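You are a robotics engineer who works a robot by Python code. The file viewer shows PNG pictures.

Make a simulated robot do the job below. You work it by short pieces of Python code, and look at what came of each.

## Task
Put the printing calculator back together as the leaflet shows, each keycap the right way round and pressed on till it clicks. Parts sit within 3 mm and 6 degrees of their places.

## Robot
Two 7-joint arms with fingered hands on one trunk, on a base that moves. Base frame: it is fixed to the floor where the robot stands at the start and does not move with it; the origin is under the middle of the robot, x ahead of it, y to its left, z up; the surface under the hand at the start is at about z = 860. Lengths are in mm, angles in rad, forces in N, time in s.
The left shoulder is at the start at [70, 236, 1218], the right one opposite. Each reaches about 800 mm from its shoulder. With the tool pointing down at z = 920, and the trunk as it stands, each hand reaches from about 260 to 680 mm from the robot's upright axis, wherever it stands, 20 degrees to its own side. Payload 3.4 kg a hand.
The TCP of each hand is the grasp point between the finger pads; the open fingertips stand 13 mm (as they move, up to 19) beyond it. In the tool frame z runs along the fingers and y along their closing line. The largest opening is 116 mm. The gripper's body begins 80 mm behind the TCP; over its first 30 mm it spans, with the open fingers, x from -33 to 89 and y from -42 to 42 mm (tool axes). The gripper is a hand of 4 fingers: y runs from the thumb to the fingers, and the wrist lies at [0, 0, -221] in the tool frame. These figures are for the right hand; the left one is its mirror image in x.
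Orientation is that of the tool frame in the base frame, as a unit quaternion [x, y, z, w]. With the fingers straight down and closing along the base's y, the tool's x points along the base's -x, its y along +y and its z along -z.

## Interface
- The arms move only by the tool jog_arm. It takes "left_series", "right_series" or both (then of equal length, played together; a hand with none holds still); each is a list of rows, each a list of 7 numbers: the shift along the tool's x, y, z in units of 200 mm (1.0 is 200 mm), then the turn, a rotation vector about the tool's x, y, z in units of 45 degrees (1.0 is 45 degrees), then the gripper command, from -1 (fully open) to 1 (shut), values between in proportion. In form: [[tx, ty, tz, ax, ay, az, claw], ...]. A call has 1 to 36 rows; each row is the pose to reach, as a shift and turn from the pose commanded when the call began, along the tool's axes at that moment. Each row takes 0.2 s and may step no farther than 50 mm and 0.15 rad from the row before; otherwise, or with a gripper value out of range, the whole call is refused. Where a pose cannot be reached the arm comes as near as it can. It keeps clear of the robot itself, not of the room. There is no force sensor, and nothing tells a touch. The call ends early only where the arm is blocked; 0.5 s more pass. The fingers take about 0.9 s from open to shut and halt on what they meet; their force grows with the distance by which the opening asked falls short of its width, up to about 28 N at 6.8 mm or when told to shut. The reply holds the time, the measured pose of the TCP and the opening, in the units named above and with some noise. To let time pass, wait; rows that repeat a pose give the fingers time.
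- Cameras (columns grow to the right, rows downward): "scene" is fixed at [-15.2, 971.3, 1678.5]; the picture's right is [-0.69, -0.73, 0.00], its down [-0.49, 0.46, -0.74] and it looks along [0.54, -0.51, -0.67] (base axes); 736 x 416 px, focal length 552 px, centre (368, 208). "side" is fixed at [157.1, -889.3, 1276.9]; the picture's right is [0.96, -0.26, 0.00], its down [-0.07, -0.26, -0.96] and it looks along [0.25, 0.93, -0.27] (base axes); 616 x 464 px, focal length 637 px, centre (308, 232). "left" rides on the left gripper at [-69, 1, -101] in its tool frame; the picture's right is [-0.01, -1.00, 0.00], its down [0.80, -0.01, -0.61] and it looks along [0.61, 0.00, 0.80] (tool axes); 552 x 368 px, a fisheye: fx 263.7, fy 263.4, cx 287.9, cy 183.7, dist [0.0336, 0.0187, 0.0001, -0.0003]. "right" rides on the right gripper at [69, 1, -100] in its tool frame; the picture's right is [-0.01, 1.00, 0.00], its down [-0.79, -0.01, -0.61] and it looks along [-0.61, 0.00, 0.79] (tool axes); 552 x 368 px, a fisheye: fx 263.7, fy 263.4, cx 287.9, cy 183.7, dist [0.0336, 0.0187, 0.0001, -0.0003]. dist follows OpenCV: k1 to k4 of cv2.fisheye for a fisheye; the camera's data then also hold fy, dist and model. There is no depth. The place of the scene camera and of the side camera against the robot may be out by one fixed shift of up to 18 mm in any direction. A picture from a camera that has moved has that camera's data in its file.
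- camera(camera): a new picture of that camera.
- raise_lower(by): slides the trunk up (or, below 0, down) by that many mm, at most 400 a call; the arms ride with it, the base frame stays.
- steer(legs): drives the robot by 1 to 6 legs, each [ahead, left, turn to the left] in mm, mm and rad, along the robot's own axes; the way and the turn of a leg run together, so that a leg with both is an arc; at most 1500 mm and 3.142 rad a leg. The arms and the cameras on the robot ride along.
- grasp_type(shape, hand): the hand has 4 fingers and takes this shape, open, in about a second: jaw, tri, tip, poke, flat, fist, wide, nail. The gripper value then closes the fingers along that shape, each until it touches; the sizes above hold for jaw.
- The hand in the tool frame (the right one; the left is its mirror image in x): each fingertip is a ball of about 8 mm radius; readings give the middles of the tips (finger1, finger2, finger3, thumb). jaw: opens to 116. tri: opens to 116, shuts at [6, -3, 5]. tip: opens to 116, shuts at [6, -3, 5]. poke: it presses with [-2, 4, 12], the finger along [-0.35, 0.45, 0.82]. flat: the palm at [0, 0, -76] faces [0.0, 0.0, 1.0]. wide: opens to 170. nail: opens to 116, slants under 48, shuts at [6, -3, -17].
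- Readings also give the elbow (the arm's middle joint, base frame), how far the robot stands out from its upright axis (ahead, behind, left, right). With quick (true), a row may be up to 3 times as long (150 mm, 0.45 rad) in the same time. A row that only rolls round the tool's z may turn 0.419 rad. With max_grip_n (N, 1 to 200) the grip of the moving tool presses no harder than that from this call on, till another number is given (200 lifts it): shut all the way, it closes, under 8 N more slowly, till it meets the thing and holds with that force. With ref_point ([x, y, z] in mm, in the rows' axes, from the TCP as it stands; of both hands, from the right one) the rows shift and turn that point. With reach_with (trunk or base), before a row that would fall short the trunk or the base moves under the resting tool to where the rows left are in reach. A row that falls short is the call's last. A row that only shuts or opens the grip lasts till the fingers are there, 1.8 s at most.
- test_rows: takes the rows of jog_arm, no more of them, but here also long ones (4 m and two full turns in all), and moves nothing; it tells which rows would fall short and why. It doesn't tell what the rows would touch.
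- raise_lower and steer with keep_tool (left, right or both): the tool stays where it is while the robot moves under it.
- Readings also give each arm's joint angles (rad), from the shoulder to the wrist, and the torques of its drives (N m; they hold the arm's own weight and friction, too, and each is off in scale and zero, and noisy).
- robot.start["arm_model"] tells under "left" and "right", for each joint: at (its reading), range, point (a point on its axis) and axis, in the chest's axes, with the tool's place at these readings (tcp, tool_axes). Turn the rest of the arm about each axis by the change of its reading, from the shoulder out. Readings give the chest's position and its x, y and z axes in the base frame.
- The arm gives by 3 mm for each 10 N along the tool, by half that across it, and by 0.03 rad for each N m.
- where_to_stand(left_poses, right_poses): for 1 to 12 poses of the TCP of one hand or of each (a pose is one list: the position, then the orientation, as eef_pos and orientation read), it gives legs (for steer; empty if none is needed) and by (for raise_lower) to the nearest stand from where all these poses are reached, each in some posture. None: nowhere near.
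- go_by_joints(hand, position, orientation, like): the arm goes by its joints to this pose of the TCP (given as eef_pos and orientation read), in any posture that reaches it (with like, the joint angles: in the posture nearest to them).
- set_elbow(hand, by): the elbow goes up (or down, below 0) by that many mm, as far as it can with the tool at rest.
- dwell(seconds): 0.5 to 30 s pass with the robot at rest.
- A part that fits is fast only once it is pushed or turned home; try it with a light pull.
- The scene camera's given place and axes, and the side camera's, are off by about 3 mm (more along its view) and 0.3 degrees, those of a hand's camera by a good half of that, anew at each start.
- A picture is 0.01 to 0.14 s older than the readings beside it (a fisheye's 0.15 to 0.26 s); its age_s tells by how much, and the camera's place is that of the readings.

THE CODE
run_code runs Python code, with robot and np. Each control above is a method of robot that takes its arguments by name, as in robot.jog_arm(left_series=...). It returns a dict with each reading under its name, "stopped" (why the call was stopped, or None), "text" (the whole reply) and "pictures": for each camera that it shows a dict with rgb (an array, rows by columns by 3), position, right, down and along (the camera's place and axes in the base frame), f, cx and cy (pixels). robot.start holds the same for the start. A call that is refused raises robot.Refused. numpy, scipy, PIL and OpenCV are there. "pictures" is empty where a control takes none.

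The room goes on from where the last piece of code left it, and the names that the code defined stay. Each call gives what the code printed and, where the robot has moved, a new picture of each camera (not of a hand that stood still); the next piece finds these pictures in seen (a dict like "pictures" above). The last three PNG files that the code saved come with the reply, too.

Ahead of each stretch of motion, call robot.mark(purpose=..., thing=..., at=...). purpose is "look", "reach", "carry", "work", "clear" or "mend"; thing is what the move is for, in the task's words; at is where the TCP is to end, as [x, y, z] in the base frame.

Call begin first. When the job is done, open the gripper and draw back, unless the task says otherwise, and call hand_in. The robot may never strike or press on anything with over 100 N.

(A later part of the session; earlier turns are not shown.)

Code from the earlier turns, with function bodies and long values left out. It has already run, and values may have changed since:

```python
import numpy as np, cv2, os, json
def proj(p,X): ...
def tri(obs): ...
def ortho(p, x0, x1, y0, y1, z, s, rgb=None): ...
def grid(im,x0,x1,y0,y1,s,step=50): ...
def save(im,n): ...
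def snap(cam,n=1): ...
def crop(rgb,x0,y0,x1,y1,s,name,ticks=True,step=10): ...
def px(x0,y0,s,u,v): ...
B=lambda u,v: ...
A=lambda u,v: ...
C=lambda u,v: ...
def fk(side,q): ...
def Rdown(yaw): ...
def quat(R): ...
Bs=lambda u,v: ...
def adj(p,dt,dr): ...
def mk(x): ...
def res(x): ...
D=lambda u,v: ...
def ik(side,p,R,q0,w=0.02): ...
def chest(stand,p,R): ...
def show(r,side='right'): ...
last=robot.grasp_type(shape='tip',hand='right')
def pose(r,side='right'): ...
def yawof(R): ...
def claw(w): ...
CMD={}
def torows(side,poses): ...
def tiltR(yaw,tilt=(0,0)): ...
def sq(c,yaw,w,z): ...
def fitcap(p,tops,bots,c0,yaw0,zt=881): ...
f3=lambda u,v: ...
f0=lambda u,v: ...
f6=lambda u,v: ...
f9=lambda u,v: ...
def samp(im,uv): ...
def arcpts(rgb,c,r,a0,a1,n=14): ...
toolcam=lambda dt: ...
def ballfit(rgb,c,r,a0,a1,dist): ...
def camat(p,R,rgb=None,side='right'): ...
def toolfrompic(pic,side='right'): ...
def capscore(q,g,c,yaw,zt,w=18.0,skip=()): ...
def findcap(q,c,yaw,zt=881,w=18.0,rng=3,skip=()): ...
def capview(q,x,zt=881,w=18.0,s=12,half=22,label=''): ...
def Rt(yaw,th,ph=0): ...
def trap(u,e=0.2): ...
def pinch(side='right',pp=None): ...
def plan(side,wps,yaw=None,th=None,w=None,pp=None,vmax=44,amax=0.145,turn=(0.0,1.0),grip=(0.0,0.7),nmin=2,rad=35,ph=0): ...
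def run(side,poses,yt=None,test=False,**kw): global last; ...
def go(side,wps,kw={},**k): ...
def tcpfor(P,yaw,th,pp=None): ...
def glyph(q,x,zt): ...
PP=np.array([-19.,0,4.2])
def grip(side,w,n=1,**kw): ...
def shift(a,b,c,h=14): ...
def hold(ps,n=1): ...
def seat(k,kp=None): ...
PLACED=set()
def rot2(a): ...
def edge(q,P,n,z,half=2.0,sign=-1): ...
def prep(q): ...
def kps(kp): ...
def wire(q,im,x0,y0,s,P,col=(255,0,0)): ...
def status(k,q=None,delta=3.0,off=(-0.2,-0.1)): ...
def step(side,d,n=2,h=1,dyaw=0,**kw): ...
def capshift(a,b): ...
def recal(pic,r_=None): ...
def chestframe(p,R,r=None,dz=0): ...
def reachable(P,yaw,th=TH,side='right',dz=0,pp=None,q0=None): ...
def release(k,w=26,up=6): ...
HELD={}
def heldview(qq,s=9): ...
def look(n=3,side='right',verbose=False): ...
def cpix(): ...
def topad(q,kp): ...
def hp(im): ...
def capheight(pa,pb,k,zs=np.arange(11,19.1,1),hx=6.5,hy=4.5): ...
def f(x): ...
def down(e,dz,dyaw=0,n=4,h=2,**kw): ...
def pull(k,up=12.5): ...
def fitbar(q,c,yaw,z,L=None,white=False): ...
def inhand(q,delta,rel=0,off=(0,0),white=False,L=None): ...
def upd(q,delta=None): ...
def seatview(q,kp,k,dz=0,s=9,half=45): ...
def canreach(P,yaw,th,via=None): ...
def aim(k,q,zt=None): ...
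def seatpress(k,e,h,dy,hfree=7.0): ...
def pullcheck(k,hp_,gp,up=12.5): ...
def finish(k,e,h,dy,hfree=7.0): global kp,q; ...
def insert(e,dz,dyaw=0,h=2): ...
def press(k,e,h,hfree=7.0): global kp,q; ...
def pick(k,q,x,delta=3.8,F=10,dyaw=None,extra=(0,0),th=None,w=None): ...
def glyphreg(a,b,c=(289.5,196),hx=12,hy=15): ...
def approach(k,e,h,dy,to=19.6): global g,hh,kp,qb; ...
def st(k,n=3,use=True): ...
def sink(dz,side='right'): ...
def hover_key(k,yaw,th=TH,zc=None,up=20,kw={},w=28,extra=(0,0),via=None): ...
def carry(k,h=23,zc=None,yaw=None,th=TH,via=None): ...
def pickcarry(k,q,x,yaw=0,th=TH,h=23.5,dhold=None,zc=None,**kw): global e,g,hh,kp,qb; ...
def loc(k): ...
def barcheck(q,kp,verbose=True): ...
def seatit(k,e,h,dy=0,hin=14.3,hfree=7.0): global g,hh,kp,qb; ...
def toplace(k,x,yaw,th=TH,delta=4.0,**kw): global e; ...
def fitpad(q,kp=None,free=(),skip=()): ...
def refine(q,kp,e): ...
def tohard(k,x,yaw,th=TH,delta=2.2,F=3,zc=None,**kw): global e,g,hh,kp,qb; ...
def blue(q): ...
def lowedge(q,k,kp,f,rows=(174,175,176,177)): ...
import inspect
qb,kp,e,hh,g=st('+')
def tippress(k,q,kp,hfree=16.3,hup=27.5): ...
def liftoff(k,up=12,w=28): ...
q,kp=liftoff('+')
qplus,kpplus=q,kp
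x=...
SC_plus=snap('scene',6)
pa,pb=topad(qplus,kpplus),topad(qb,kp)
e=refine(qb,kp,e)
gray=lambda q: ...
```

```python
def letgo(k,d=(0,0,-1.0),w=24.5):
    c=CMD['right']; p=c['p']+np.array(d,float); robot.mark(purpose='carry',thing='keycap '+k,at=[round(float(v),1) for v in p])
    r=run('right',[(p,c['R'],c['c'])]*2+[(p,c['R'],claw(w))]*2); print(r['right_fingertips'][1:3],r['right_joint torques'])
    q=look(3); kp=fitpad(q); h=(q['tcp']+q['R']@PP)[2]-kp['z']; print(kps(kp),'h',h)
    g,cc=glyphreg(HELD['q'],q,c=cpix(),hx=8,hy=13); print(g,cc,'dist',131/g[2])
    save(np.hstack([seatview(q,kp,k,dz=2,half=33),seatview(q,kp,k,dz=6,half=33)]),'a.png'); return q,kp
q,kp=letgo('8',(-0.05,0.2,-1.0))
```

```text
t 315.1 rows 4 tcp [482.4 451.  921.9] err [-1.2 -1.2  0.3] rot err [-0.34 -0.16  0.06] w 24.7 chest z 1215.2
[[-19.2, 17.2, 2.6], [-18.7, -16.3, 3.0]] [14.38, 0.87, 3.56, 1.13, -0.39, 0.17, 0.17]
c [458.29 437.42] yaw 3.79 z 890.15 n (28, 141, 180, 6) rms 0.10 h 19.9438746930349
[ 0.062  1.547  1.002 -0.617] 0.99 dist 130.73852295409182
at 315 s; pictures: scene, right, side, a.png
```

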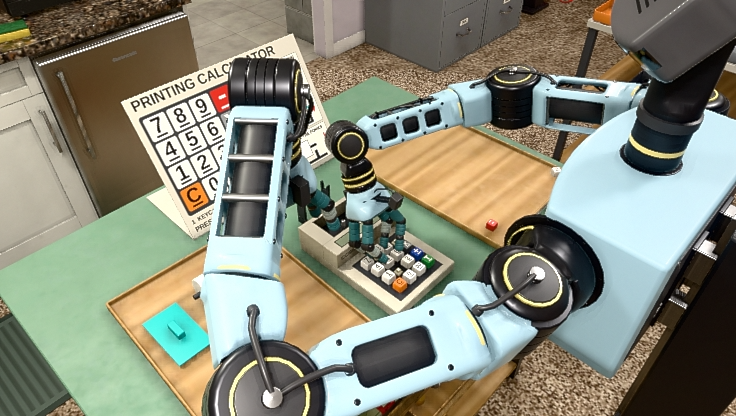

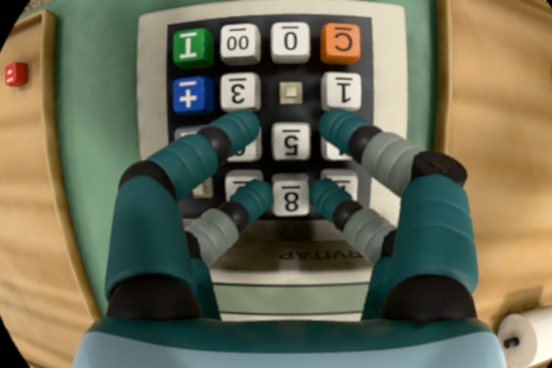

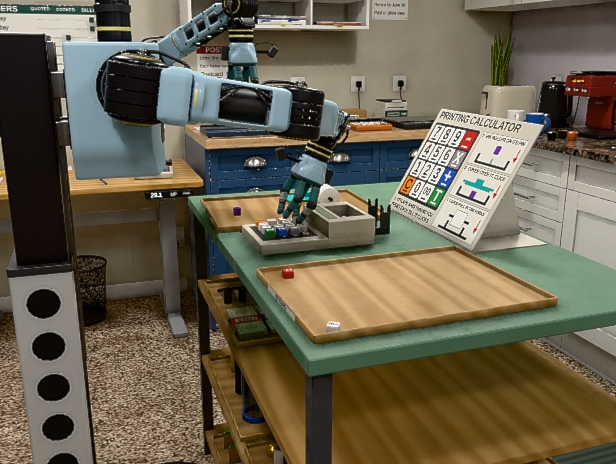

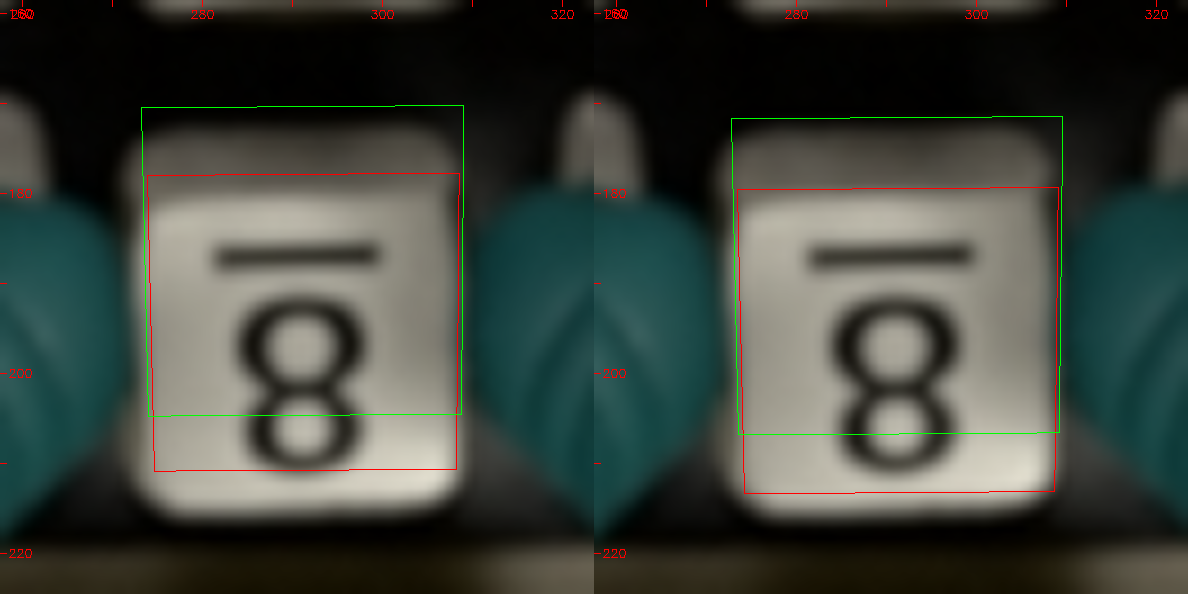

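```python
for z in(20.1,21.1,22.1,23.1):
    b=fitbar(topad(q,kp),loc('8'),0,z,white=True); b[:2]-=loc('8'); print('   top at',z,'bar',b.round(2))
for z in(21.1,22.1,23.1):
    b=fitbar(topad(qb,fitpad(qb)),loc('8'),0,z,white=True); b[:2]-=loc('8'); print('   before: top at',z,'bar',b.round(2))
barcheck(q,kp)
lowedge(q,'8',kp,gray,rows=(174,175,176))
print(gray(qb)[167:184,285:297].mean(1).round()); print(gray(q)[167:184,285:297].mean(1).round());print(gray(HELD['q'])[167:184,285:297].mean(1).round())
for z in (5,6,7,8): print(z,proj(q,[*(seat('8',kp)+rot2(kp['yaw'])@[-10,0]),kp['z']+z]))
save(np.hstack([crop(qq['rgb'],245,160,335,226,7,None) for qq in (qb,q)]),'a.png')
```

```text
top at 20.1 bar [-1.51 -2.15  3.04 13.87  1.59  0.01]
   top at 21.1 bar [-1.71 -2.09  2.14 13.9   1.6   0.01]
   top at 22.1 bar [-1.85 -2.11  2.87 13.68  1.59  0.01]
   top at 23.1 bar [-2.07 -1.8   2.3  13.8   1.42  0.02]
   before: top at 21.1 bar [   0.07 -111.99  122.23    6.42   62.55    0.  ]
   before: top at 22.1 bar [ 1.64  0.47 -0.43  9.13  1.54  0.02]
   before: top at 23.1 bar [ 1.42  0.24 -0.59  8.87  1.28  0.02]
   fitted caps vs grid {'0': [0.14, -0.06, -0.05, 8.58], '00': [0.19, -0.12, -1.14, 8.6], '1': [0.13, -0.15, -0.41, 8.67], '3': [0.11, -0.08, -0.67, 8.82], '5': [0.08, -0.06, 0.15, 8.86], 'C': [0.19, -0.06, -0.12, 8.77]}
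   low edge [(174, 290.5, 34.1), (175, 290.2, 35.6), (176, 290.3, 36.6)] axis at [[291.3 189.4]]
[11. 13. 14. 15. 22. 37. 47. 49. 48. 49. 50. 52. 52. 49. 44. 42. 39.]
[  1.   1.   1.   1.   2.  12.  33.  51.  60.  68.  75.  80.  91. 117. 150. 169. 174.]
[ 54.  47.  40.  33.  34.  47.  58.  64.  67.  68.  71.  84. 119. 157. 172. 173. 159.]
5 [[291.15236056 171.52500082]]
6 [[291.15651476 171.84033428]]
7 [[291.16072259 172.15996452]]
8 [[291.16498505 172.48397909]]
at 315 s; pictures: a.png
```

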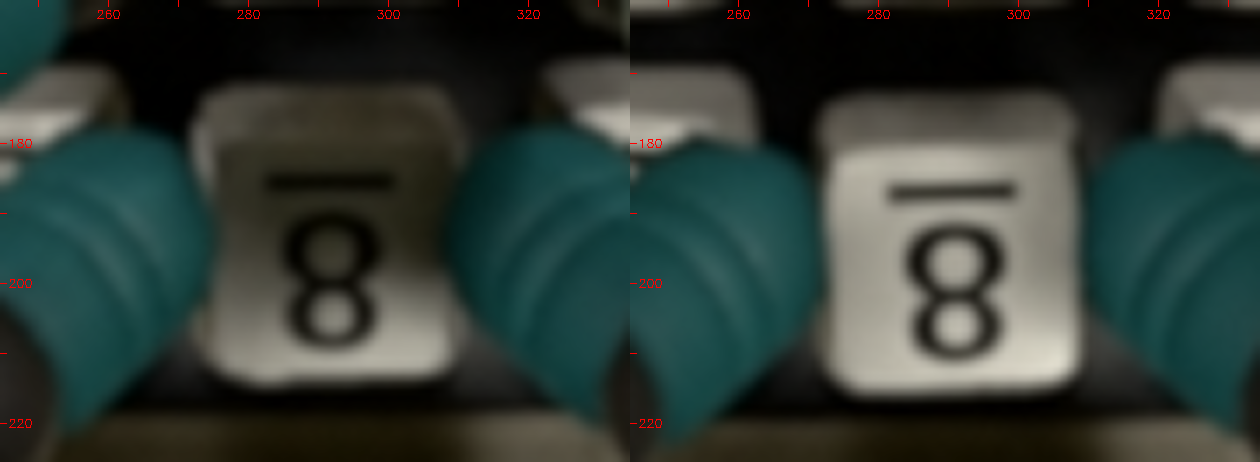

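```python
c=CMD['right']; p=c['p']+[0,0.15,1.7]; robot.mark(purpose='mend',thing='keycap 8',at=[round(float(v),1) for v in p])
r=run('right',[(c['p'],c['R'],1.0)]+[(p,c['R'],1.0)]*3,max_grip_n=3); print(r['right_fingertips'][1:3],r['right_joint torques'])
qb,kp,e,hh,g=st('8'); e=refine(qb,kp,e); lowedge(qb,'8',kp,gray,rows=(174,175,176))
print(gray(qb)[167:184,285:297].mean(1).round(), proj(qb,[*(seat('8',kp)+rot2(kp['yaw'])@[-10,0]),kp['z']+7]))
save(np.hstack([heldview(qb),seatview(qb,kp,'8',dz=7,half=33)]),'a.png')
```

```text
t 320.9 rows 4 tcp [482.2 453.7 924.4] err [-1.4  1.4  1.1] rot err [-0.29 -0.05 -0.19] w 6.9 chest z 1214.1
[[-19.1, 16.2, 4.4], [-18.5, -15.8, 3.2]] [16.0, 0.39, 4.58, 1.62, 0.26, 0.1, 0.18]
   pictures: [[463.9, 451.4, 1043.5], [464.0, 451.4, 1043.5], [464.0, 451.4, 1043.4], [464.0, 451.4, 1043.4], [464.0, 451.4, 1043.4]]
c [459.24 437.15] yaw 3.76 z 890.08 n (20, 139, 160, 5) rms 0.09 | need xy [-1.01  0.23] pinch over base 20.68 tool yaw-pad -0.11 cmd z 911.51
   bar [0.97, 0.69, 1.27, 9.22, 0.68, 0.03] reg (array([-0.271,  0.738,  0.99 , -0.721]), np.float64(0.974)) oreg [0.95 0.51] need yaw -0.87
   caps vs grid {'0': [0.18, -0.04], '00': [0.16, -0.06], '1': [0.11, -0.18], '3': [0.11, -0.05], 'C': [0.18, -0.07]}
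   need [-0.97  0.21]
   low edge [(174, 291.2, 38.2), (175, 290.7, 39.0), (176, 290.6, 40.1)] axis at [[291.1 188.4]]
[12. 14. 15. 16. 19. 28. 38. 43. 44. 45. 47. 48. 50. 51. 50. 47. 43.] [[290.92704614 170.88486993]]
at 323 s; pictures: scene, right, side, a.png
```

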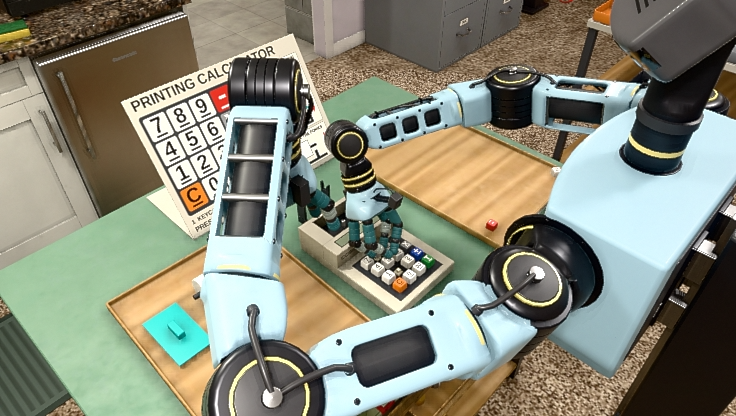

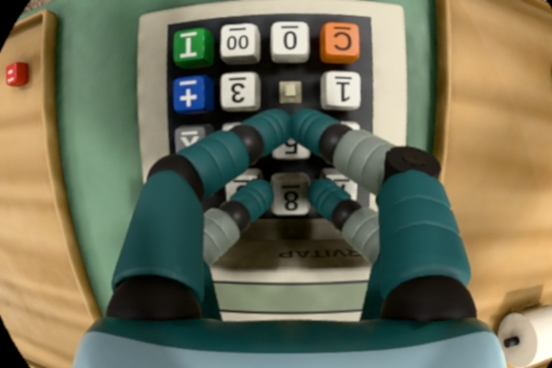

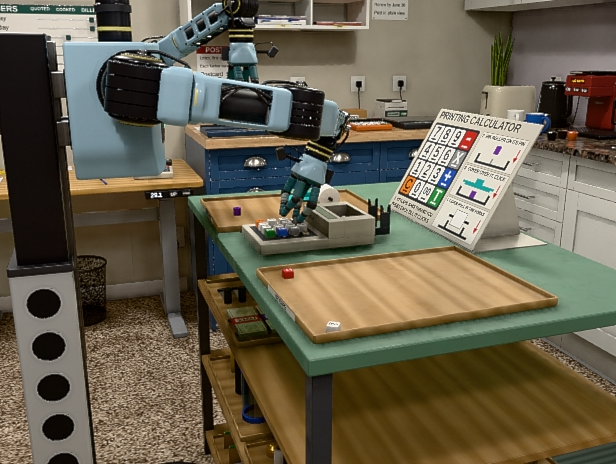

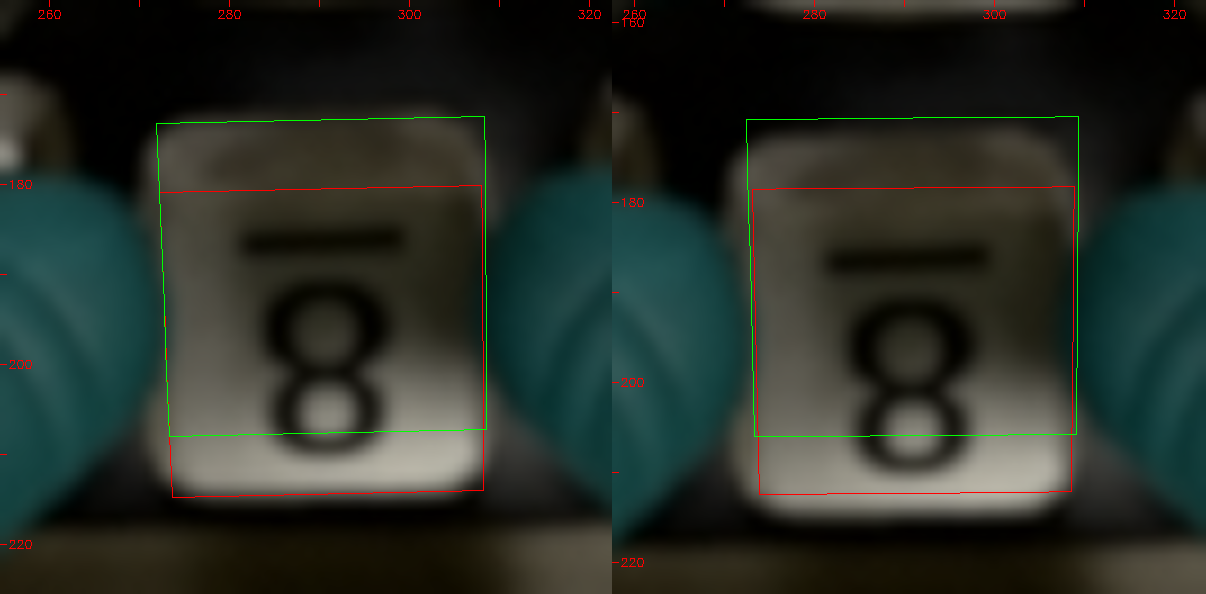

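```python
def foot(q,k,kp,f,z=7,rows=(174,175,176)):
    lowedge(q,k,kp,f,rows=rows); v=f(q)[167:180,283:299].mean(1); lo,hi=v[:3].mean(),v[7:10].mean(); i=np.argmax(v>(lo+hi)/2); r_=167+np.interp((lo+hi)/2,v[i-1:i+1],[i-1,i])
    ty=yawof(q['R']); d=rot2(kp['yaw']+90*round((ty-kp['yaw'])/90))@[-10,0]
    print('   foot row %.1f'%r_,'wanted',proj(q,[*(seat(k,kp)+d),kp['z']+z]).round(1))
r=step('right',[-0.6,0.1,-0.9],n=2,h=2,dyaw=-0.6); print(r['right_fingertips'][1:3],r['right_joint torques'])
qb,kp,e,hh,g=st('8'); e=refine(qb,kp,e); foot(qb,'8',kp,gray)
save(np.hstack([heldview(qb),seatview(qb,kp,'8',dz=7,half=33)]),'a.png')
```

```text
t 325.5 rows 4 tcp [482.3 453.5 924.2] err [-0.7  0.9  1.8] rot err [-0.36 -0.16  0.08] w 7.0 chest z 1214.1
[[-18.2, 17.0, 3.8], [-18.9, -15.1, 3.1]] [14.61, 0.45, 4.47, 1.59, 0.33, -0.08, 0.26]
   pictures: [[464.2, 451.7, 1043.6], [464.1, 451.7, 1043.6], [464.1, 451.7, 1043.6], [464.1, 451.7, 1043.6]]
c [459.62 437.68] yaw 3.69 z 890.50 n (20, 139, 160, 5) rms 0.09 | need xy [-0.84  0.4 ] pinch over base 20.45 tool yaw-pad -0.60 cmd z 910.61
   bar [0.93, 0.86, 1.74, 9.07, 0.6, 0.03] reg (array([ 0.289,  0.653,  0.992, -0.688]), np.float64(0.97)) oreg [0.91 0.79] need yaw -0.55
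   caps vs grid {'0': [0.15, -0.03], '00': [0.17, -0.14], '1': [0.15, -0.14], '3': [0.09, -0.08], 'C': [0.15, -0.07]}
   need [-0.8   0.38]
   low edge [(174, 290.5, 36.6), (175, 290.5, 37.8), (176, 290.7, 38.8)] axis at [[291.8 188.6]]
   foot row 172.0 wanted [[291.5 171.2]]
at 327 s; pictures: scene, side, a.png
```

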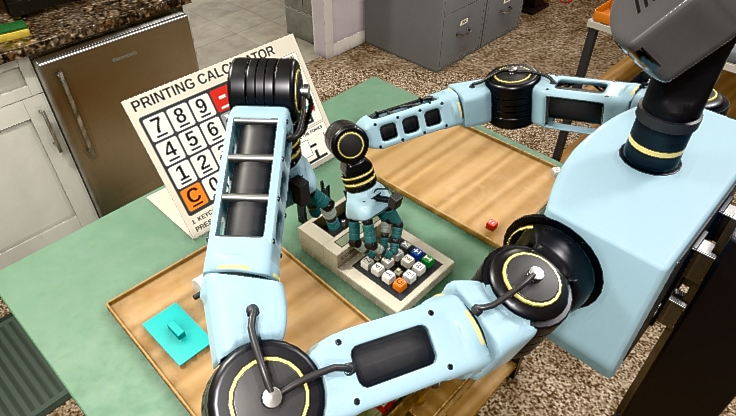

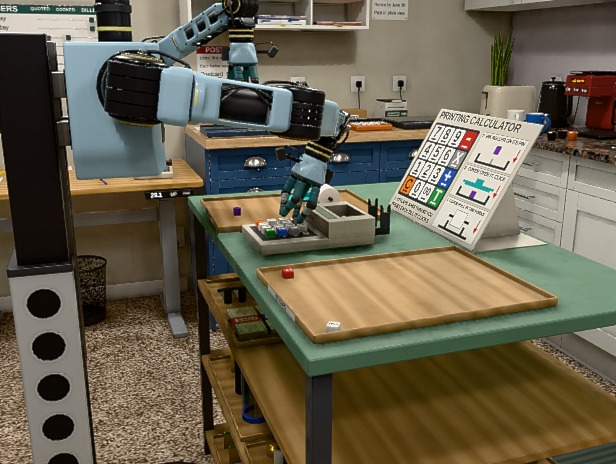

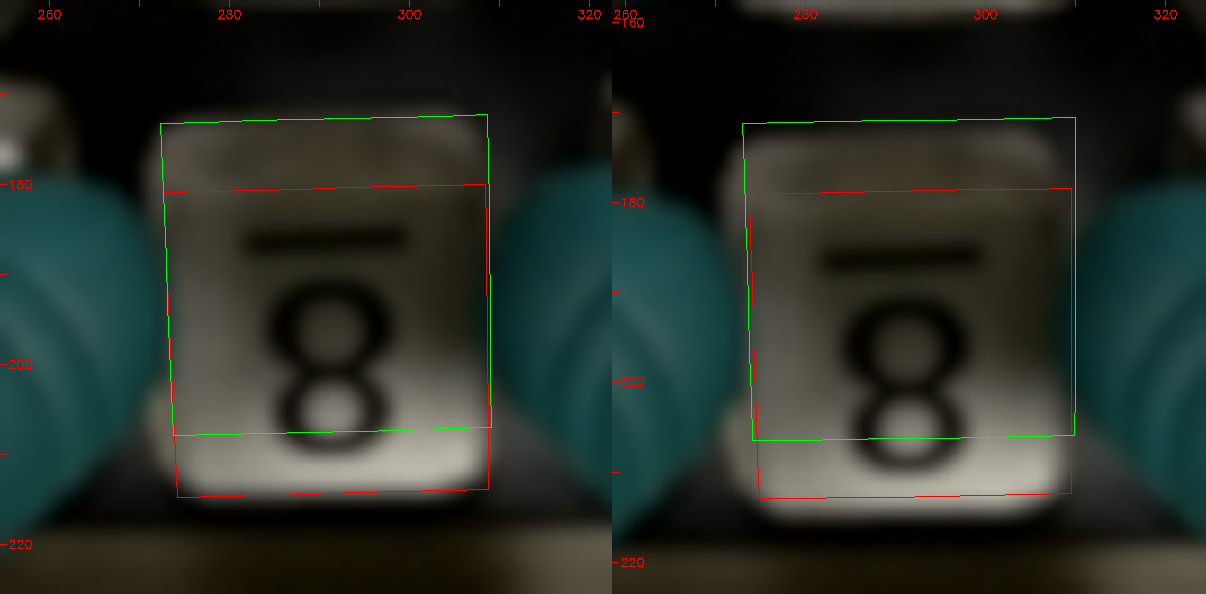

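```python
r=step('right',[-0.7,0.55,-0.2],n=2,h=2); print(r['right_fingertips'][1:3],r['right_joint torques'])
qb,kp,e,hh,g=st('8'); e=refine(qb,kp,e); foot(qb,'8',kp,gray)
save(np.hstack([heldview(qb),seatview(qb,kp,'8',dz=7,half=33)]),'a.png')
```

```text
t 330.0 rows 4 tcp [482.4 451.2 923.8] err [ 0.1 -1.9  1.6] rot err [-0.38 -0.16 -0.03] w 7.0 chest z 1214.1
[[-18.9, 16.2, 3.7], [-19.2, -17.2, 4.0]] [14.26, -1.29, 4.67, 2.46, 0.68, 0.07, 0.07]
c [458.77 437.38] yaw 3.67 z 890.81 n (22, 139, 161, 5) rms 0.08 | need xy [-0.09  0.19] pinch over base 20.30 tool yaw-pad -0.62 cmd z 910.41
   bar [0.93, 0.67, 1.21, 9.2, 0.76, 0.03] reg (array([-0.423,  0.682,  0.991, -0.589]), np.float64(0.973)) oreg [0.92 0.43] need yaw -0.26
   caps vs grid {'0': [0.13, -0.08], '00': [0.16, -0.02], '1': [0.1, -0.26], '3': [0.1, -0.0], 'C': [0.18, -0.02]}
   need [-0.06  0.19]
   low edge [(174, 290.3, 36.9), (175, 290.2, 38.2), (176, 290.3, 39.6)] axis at [[290.8 189.9]]
   foot row 171.9 wanted [[290.5 172.6]]
at 331 s; pictures: scene, side, a.png
```

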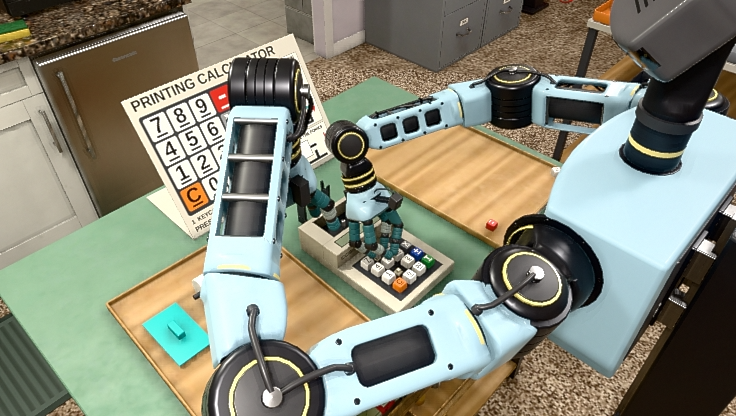

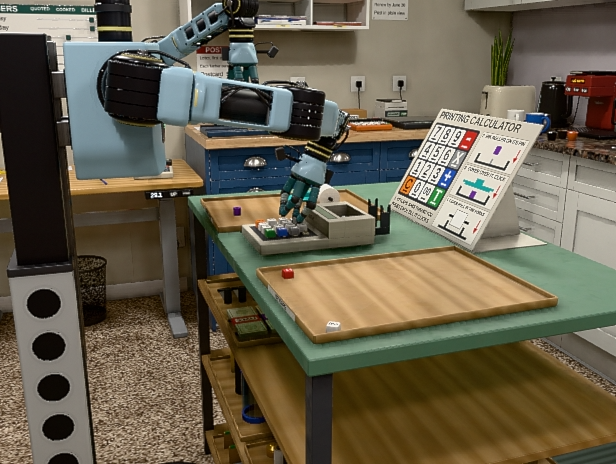

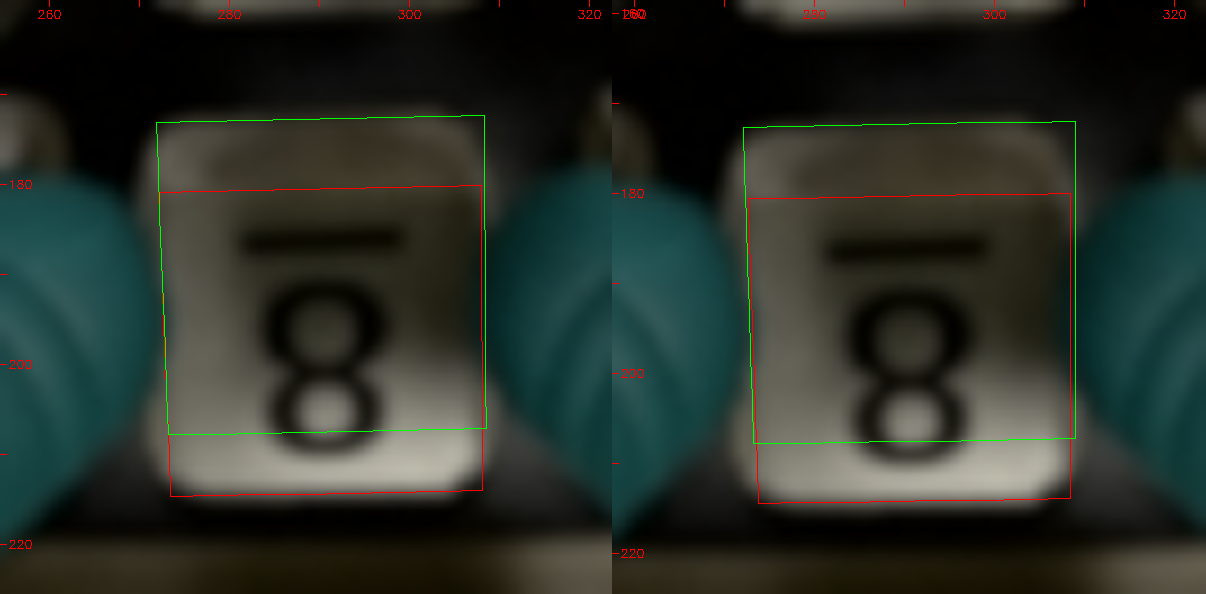

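```python
def letgo(k,w=27,**kw):
    c=CMD['right']; p=c['p']; robot.mark(purpose='carry',thing='keycap '+k,at=[round(float(v),1) for v in p])
    r=run('right',[(p,c['R'],claw(w))]*2,**kw); print(r['right_fingertips'][1:3],r['right_joint torques'])
    q=look(3); kp=fitpad(q); h=(q['tcp']+q['R']@PP)[2]-kp['z']; print(kps(kp),'h',h)
    g,cc=glyphreg(HELD['q'],q,c=cpix(),hx=8,hy=13); print(g,cc,'dist',131/g[2])
    save(np.hstack([seatview(q,kp,k,dz=2,half=33),seatview(q,kp,k,dz=6,half=33)]),'a.png'); return q,kp
q,kp=letgo('8')
```

```text
t 333.6 rows 2 tcp [481.4 453.7 925.2] err [-0.9  0.6  3. ] rot err [-0.38 -0.16 -0.03] w 27.9 chest z 1214.2
[[-18.6, 24.3, 3.7], [-19.4, -26.3, 4.7]] [13.04, -0.65, 3.72, 1.82, 0.03, 0.41, 0.12]
c [458.65 438.71] yaw 3.68 z 891.02 n (35, 142, 182, 6) rms 0.11 h 21.869625527660332
[ 0.235 -3.083  0.939  0.606] 0.977 dist 139.5101171458999
at 334 s; pictures: scene, right, side, a.png
```

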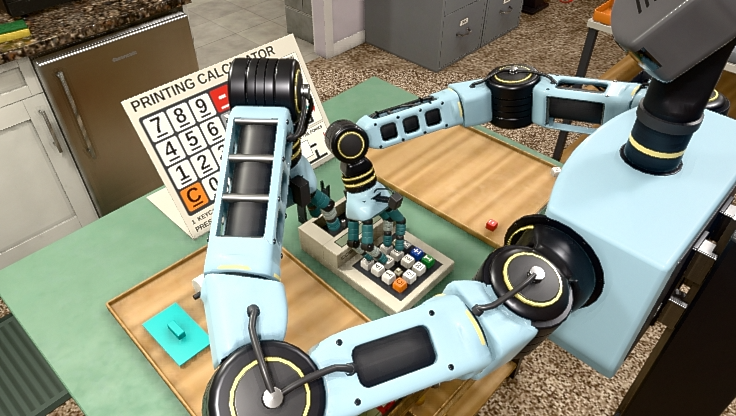

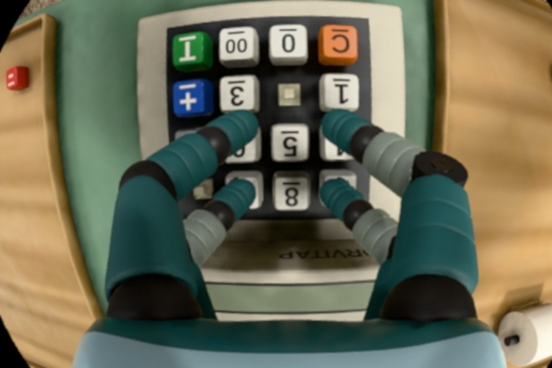

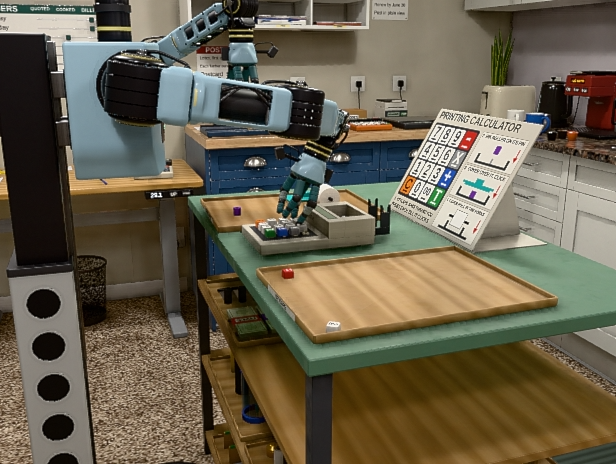

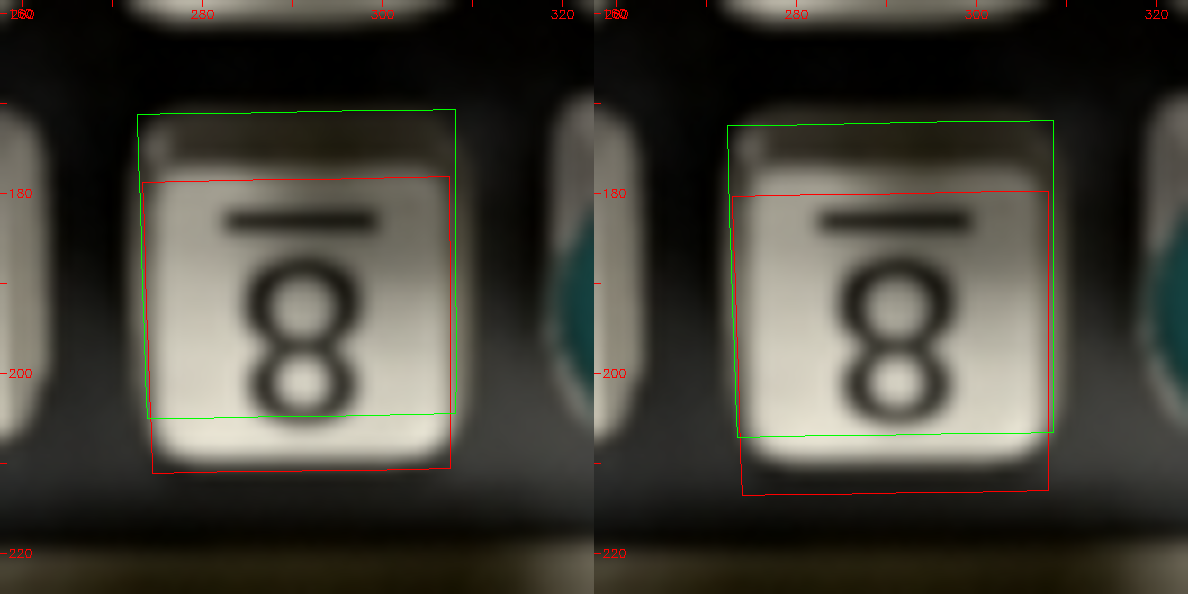

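```python
q,kp=tippress('8',q,kp,hfree=16.5,hup=27)
q,kp=liftoff('8'); q8,kp8=q,kp
save(np.hstack([seatview(q,kp,'8',dz=0,half=33),seatview(q,kp,'5',dz=0,half=33)]),'a.png')
```

```text
shift [1.22 0.7  0.  ] h 21.9
t 336.1 rows 9 tcp [482.7 451.8 922.9] err [-0.8 -2.   4.8] rot err [-0.74 -0.42 -0.07] w 0.3 chest z 1215.7
[[-19.6, 3.1, 2.8], [-18.5, -8.4, 4.4]] [10.4, -2.33, 3.18, 3.08, 0.5, 1.75, 0.07]
pressed: h 20.05 xy err [-0.53  0.71]
t 337.4 rows 5 tcp [482.3 453.7 930.8] err [-1.2 -0.1  0.7] rot err [-0.39 -0.05 -0.03] w 26.8 chest z 1214.4
c [458.38 436.99] yaw 3.63 z 891.17 n (33, 147, 185, 6) rms 0.10 h 27.17
   top at 15.1 bar [0.08 0.09 0.62 8.84 0.53 0.03]
   top at 16.1 bar [-0.13  0.12  0.62  8.78  0.52  0.03]
   top at 17.1 bar [-0.33  0.14  0.62  8.71  0.51  0.03]
   fitted caps vs grid {'0': [0.22, -0.07, 0.3, 8.69], '00': [0.21, -0.04, -0.33, 8.67], '1': [0.13, -0.08, -0.01, 8.67], '3': [0.14, -0.01, -0.15, 8.77], '5': [0.04, -0.13, 0.12, 8.77], 'C': [0.15, -0.03, 0.12, 8.82]}
at 337 s; pictures: scene, right, side, a.png
```

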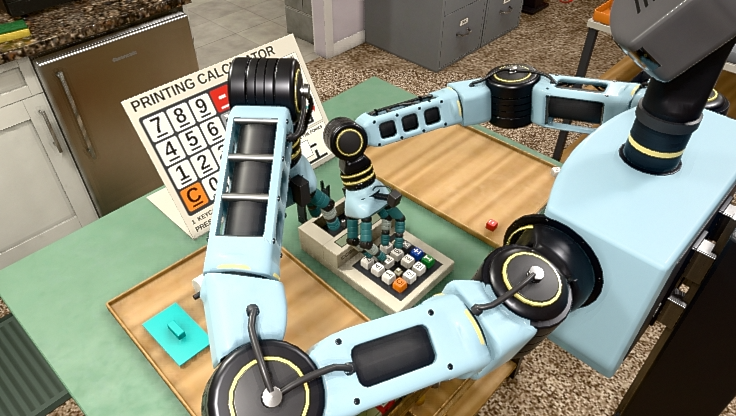

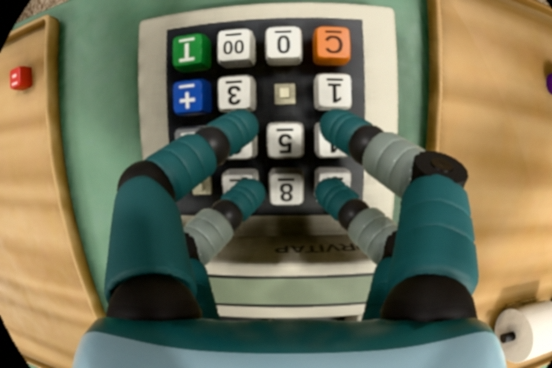

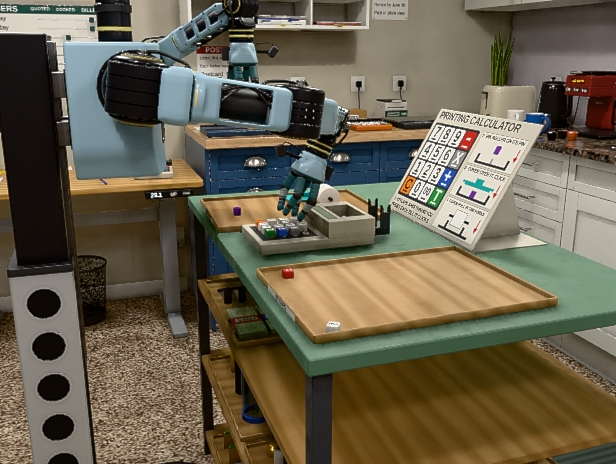

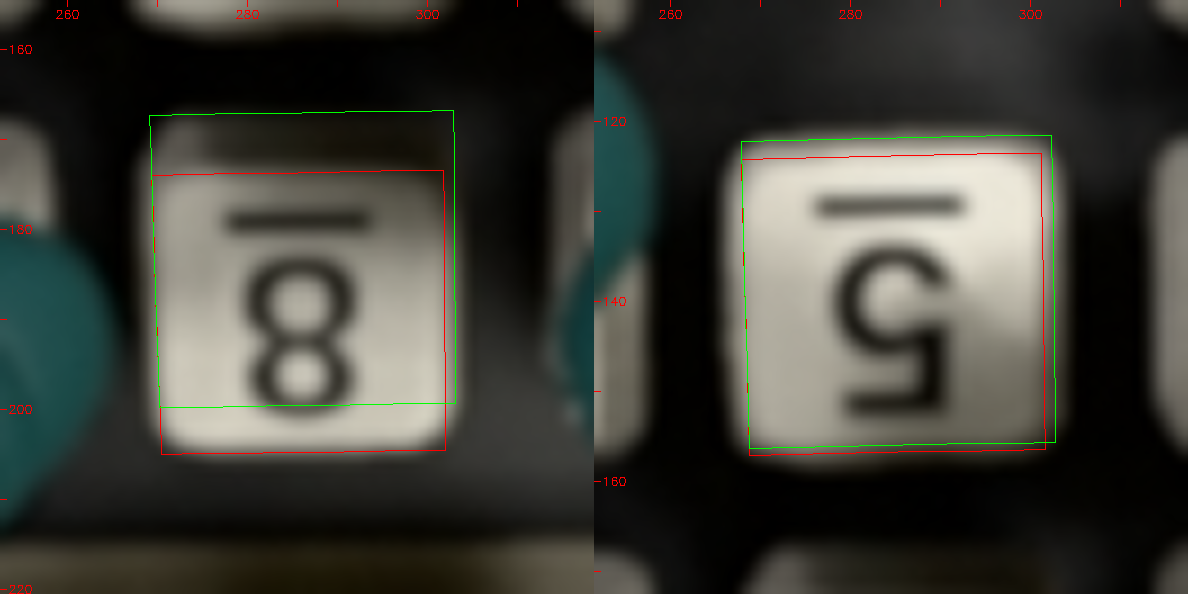

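```python
PLACED.add('8')
ex=4.0*np.array([np.cos(np.radians(56)),np.sin(np.radians(56))])
r=hover_key('2',-124,kw=dict(max_grip_n=10),extra=ex,w=23.3)
if r is not None:
    print(r['right_joint angles'],r['right_fingertips'])
    q=look(3); qa=q; x=aim('2',q); save(capview(q,x),'a.png')
    save(grid(ortho(q,380,460,-100,-20,873.5,10),380,460,-100,-20,10) if False else ortho(q,380,460,-100,-20,873.5,10),'b.png')
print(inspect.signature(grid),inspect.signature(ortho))
```

```text
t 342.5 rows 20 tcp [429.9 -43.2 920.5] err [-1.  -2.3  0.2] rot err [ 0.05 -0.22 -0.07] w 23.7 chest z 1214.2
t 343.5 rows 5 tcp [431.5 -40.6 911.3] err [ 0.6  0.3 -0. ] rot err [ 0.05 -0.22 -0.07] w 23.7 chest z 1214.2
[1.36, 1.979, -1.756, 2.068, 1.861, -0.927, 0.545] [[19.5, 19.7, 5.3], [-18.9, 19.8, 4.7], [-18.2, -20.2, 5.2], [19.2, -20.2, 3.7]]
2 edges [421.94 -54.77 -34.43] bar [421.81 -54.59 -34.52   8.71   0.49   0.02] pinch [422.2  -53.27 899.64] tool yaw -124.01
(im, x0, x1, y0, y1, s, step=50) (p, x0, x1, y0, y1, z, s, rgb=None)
at 344 s; pictures: scene, right, side, a.png, b.png
```

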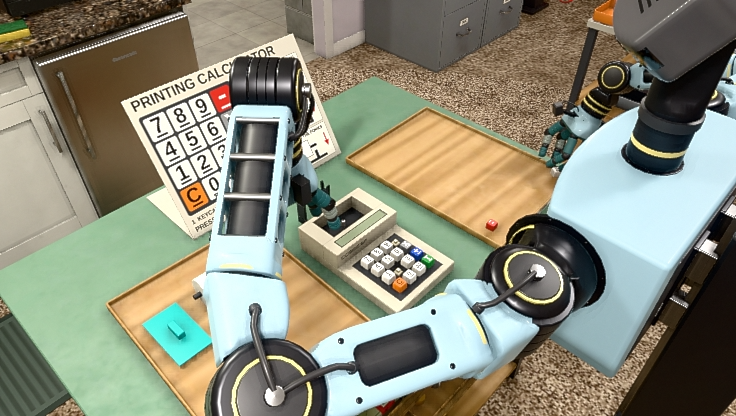

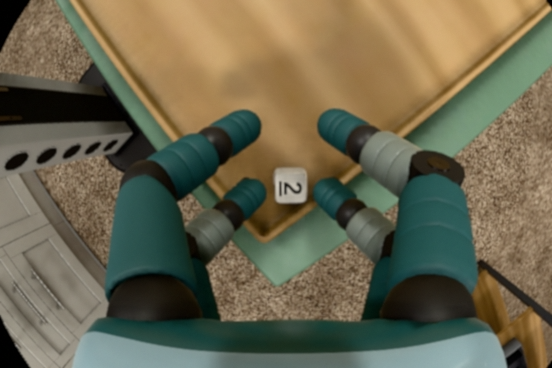

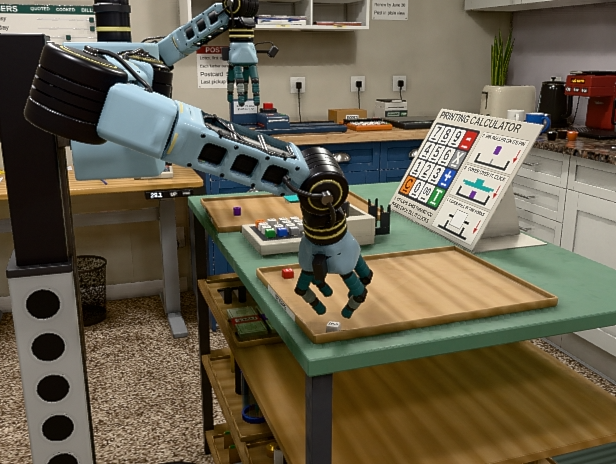

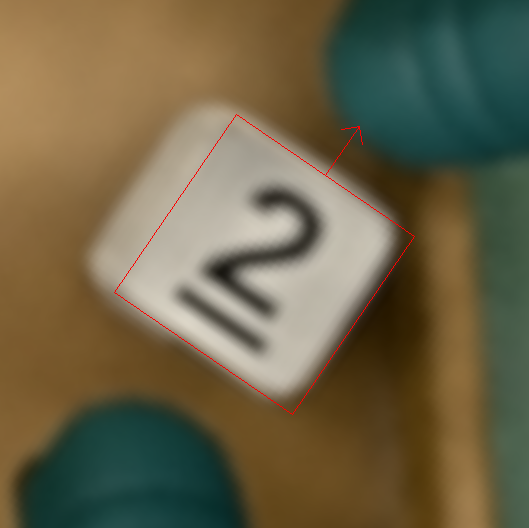

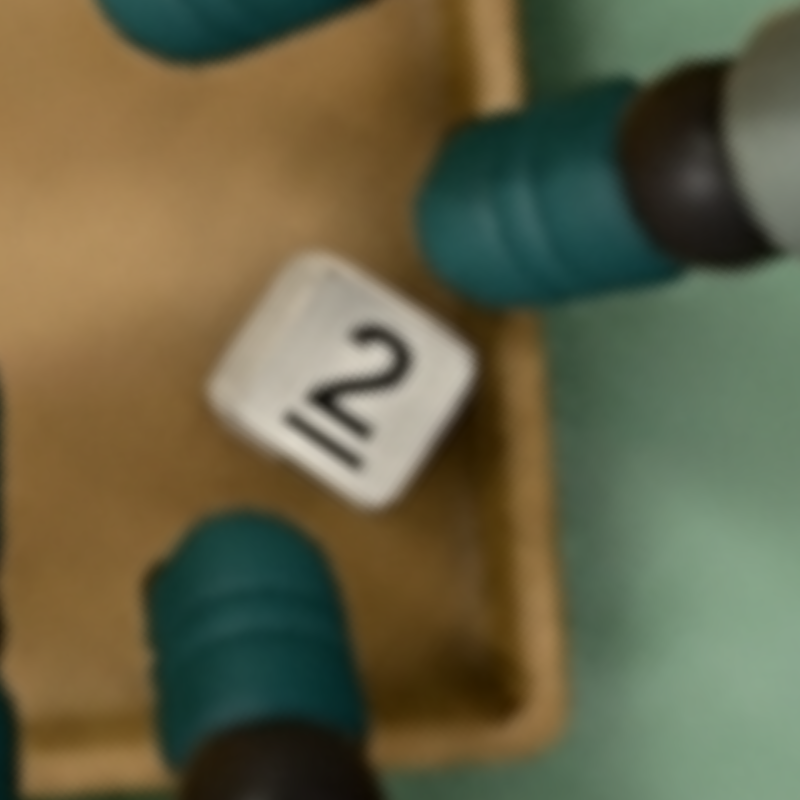

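```python
SC_8=snap('scene',6); SD_8=snap('side',6)
ex=3.8*np.array([np.cos(np.radians(55.5)),np.sin(np.radians(55.5))])+0.4*np.array([np.cos(np.radians(145.5)),np.sin(np.radians(145.5))])
tohard('2',x,-86.3,delta=1.8,zc=942,extra=ex)
```

```text
t 346.4 rows 6 tcp [432.3 -38.9 891.7] err [-0.1  0.   2.3] rot err [ 0.15 -0.01  0.08] w 3.2 chest z 1214.3
[[18.6, 7.0, 3.6], [-18.7, 16.2, 5.1], [-18.7, -15.0, 5.0], [19.3, -6.3, 3.9]]
held 2 pinch [423.61 -51.77 879.08] delta 0.4 off [4.52 0.81] rel yaw 92.09 bar [9.02 0.48 0.02] edges-bar [-0.08  0.26 -0.06]
t 351.2 rows 18 tcp [442.8 470.8 941.4] err [-0.8  0.4 -0.2] rot err [-0.17 -0.05  0.15] w 3.1 chest z 1213.6
t 352.2 rows 5 tcp [442.5 471.  933.2] err [-1.1  0.6  2.6] rot err [-0.17 -0.05  0.15] w 3.1 chest z 1213.6
[[-18.7, 16.2, 5.1], [-19.3, -14.4, 4.7]]
c [458.85 438.76] yaw 3.63 z 891.68 n (6, 96, 107, 2) rms 0.10 | need xy [-0.32 -0.22] pinch over base 28.17 tool yaw-pad -91.91 cmd z 918.80
   bar [4.11, 1.08, 90.31, 8.93, 0.42, 0.03] reg (array([ 0.449, -0.983,  0.994,  1.502]), np.float64(0.986)) oreg [4.14 1.05] need yaw 1.43
   caps vs grid {'3': [0.1, -0.01], '6': [0.1, 0.06]}
   need [-0.3  -0.21]
at 352 s; pictures: scene, right, side, a.png
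```

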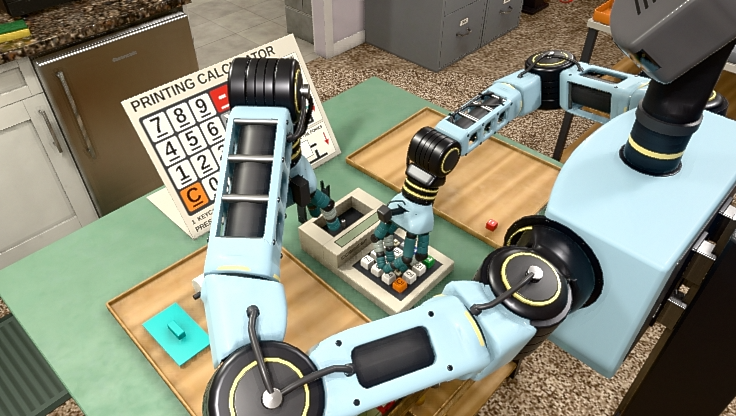

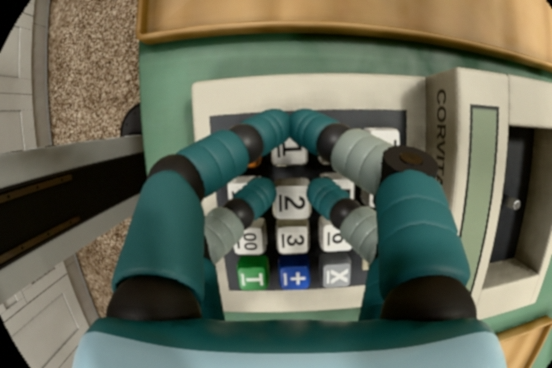

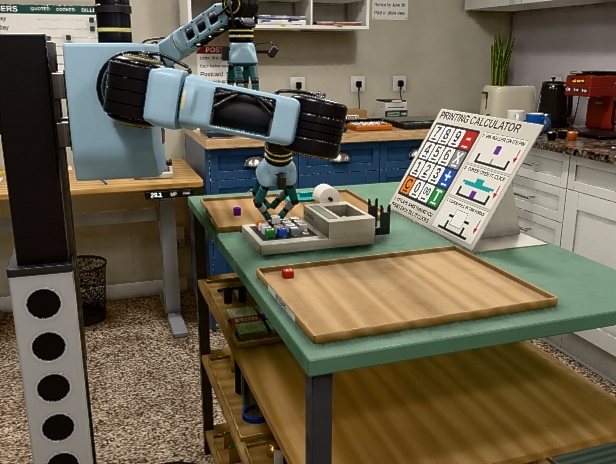

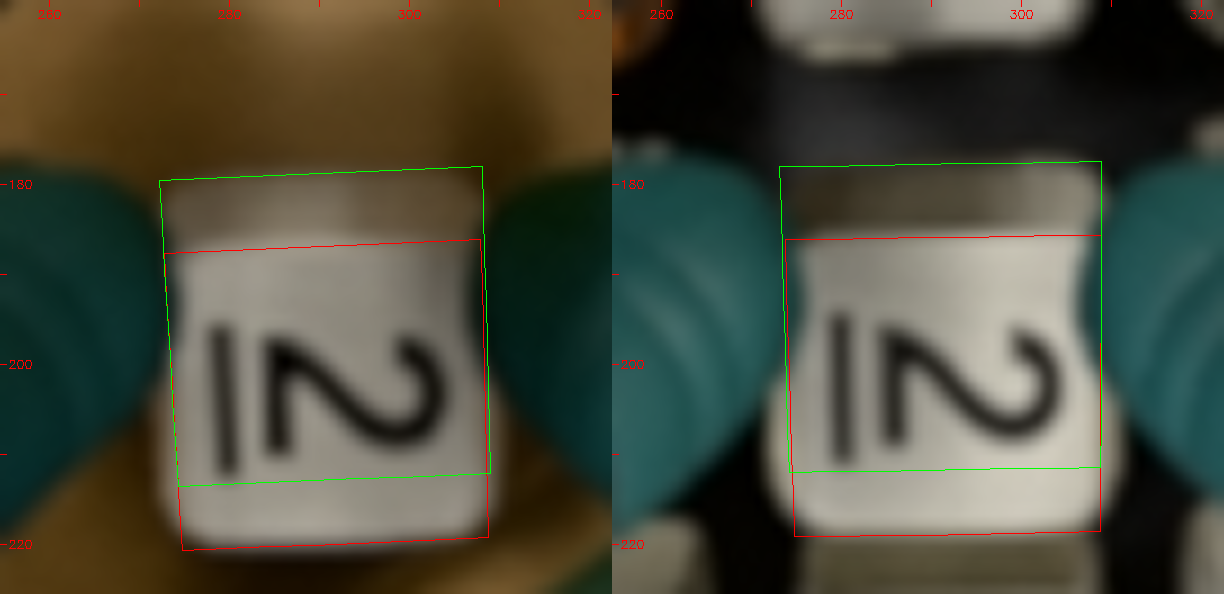

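```python
e=approach('2',e*0.85,hh,HELD['dy'],to=20.3); e=refine(qb,kp,e); print(last['right_fingertips'][1:3],last['right_joint torques'])
save(np.hstack([heldview(qb),seatview(qb,kp,'2',dz=hh+HELD['delta']-15.1,half=33)]),'a.png')
```

```text
t 353.3 rows 5 tcp [442.6 471.  924.7] err [-0.4  0.8  1.9] rot err [-0.33  0.01 -0.11] w 3.1 chest z 1213.7
c [459.02 438.68] yaw 3.70 z 890.89 n (9, 90, 108, 2) rms 0.10 | need xy [ 0.11 -0.3 ] pinch over base 21.44 tool yaw-pad -90.80 cmd z 910.93
   bar [4.11, 1.06, 90.24, 8.92, 0.43, 0.03] reg (array([ 0.367, -0.938,  0.994,  1.645]), np.float64(0.985)) oreg [4.17 1.  ] need yaw 0.44
   caps vs grid {'3': [0.17, 0.13], '6': [0.13, 0.04]}
   need [ 0.15 -0.26]
[[-18.7, 16.2, 5.1], [-19.3, -14.4, 4.7]] [12.73, -0.32, 5.12, 2.55, 0.02, 0.43, 0.1]
at 353 s; pictures: scene, right, side, a.png
```

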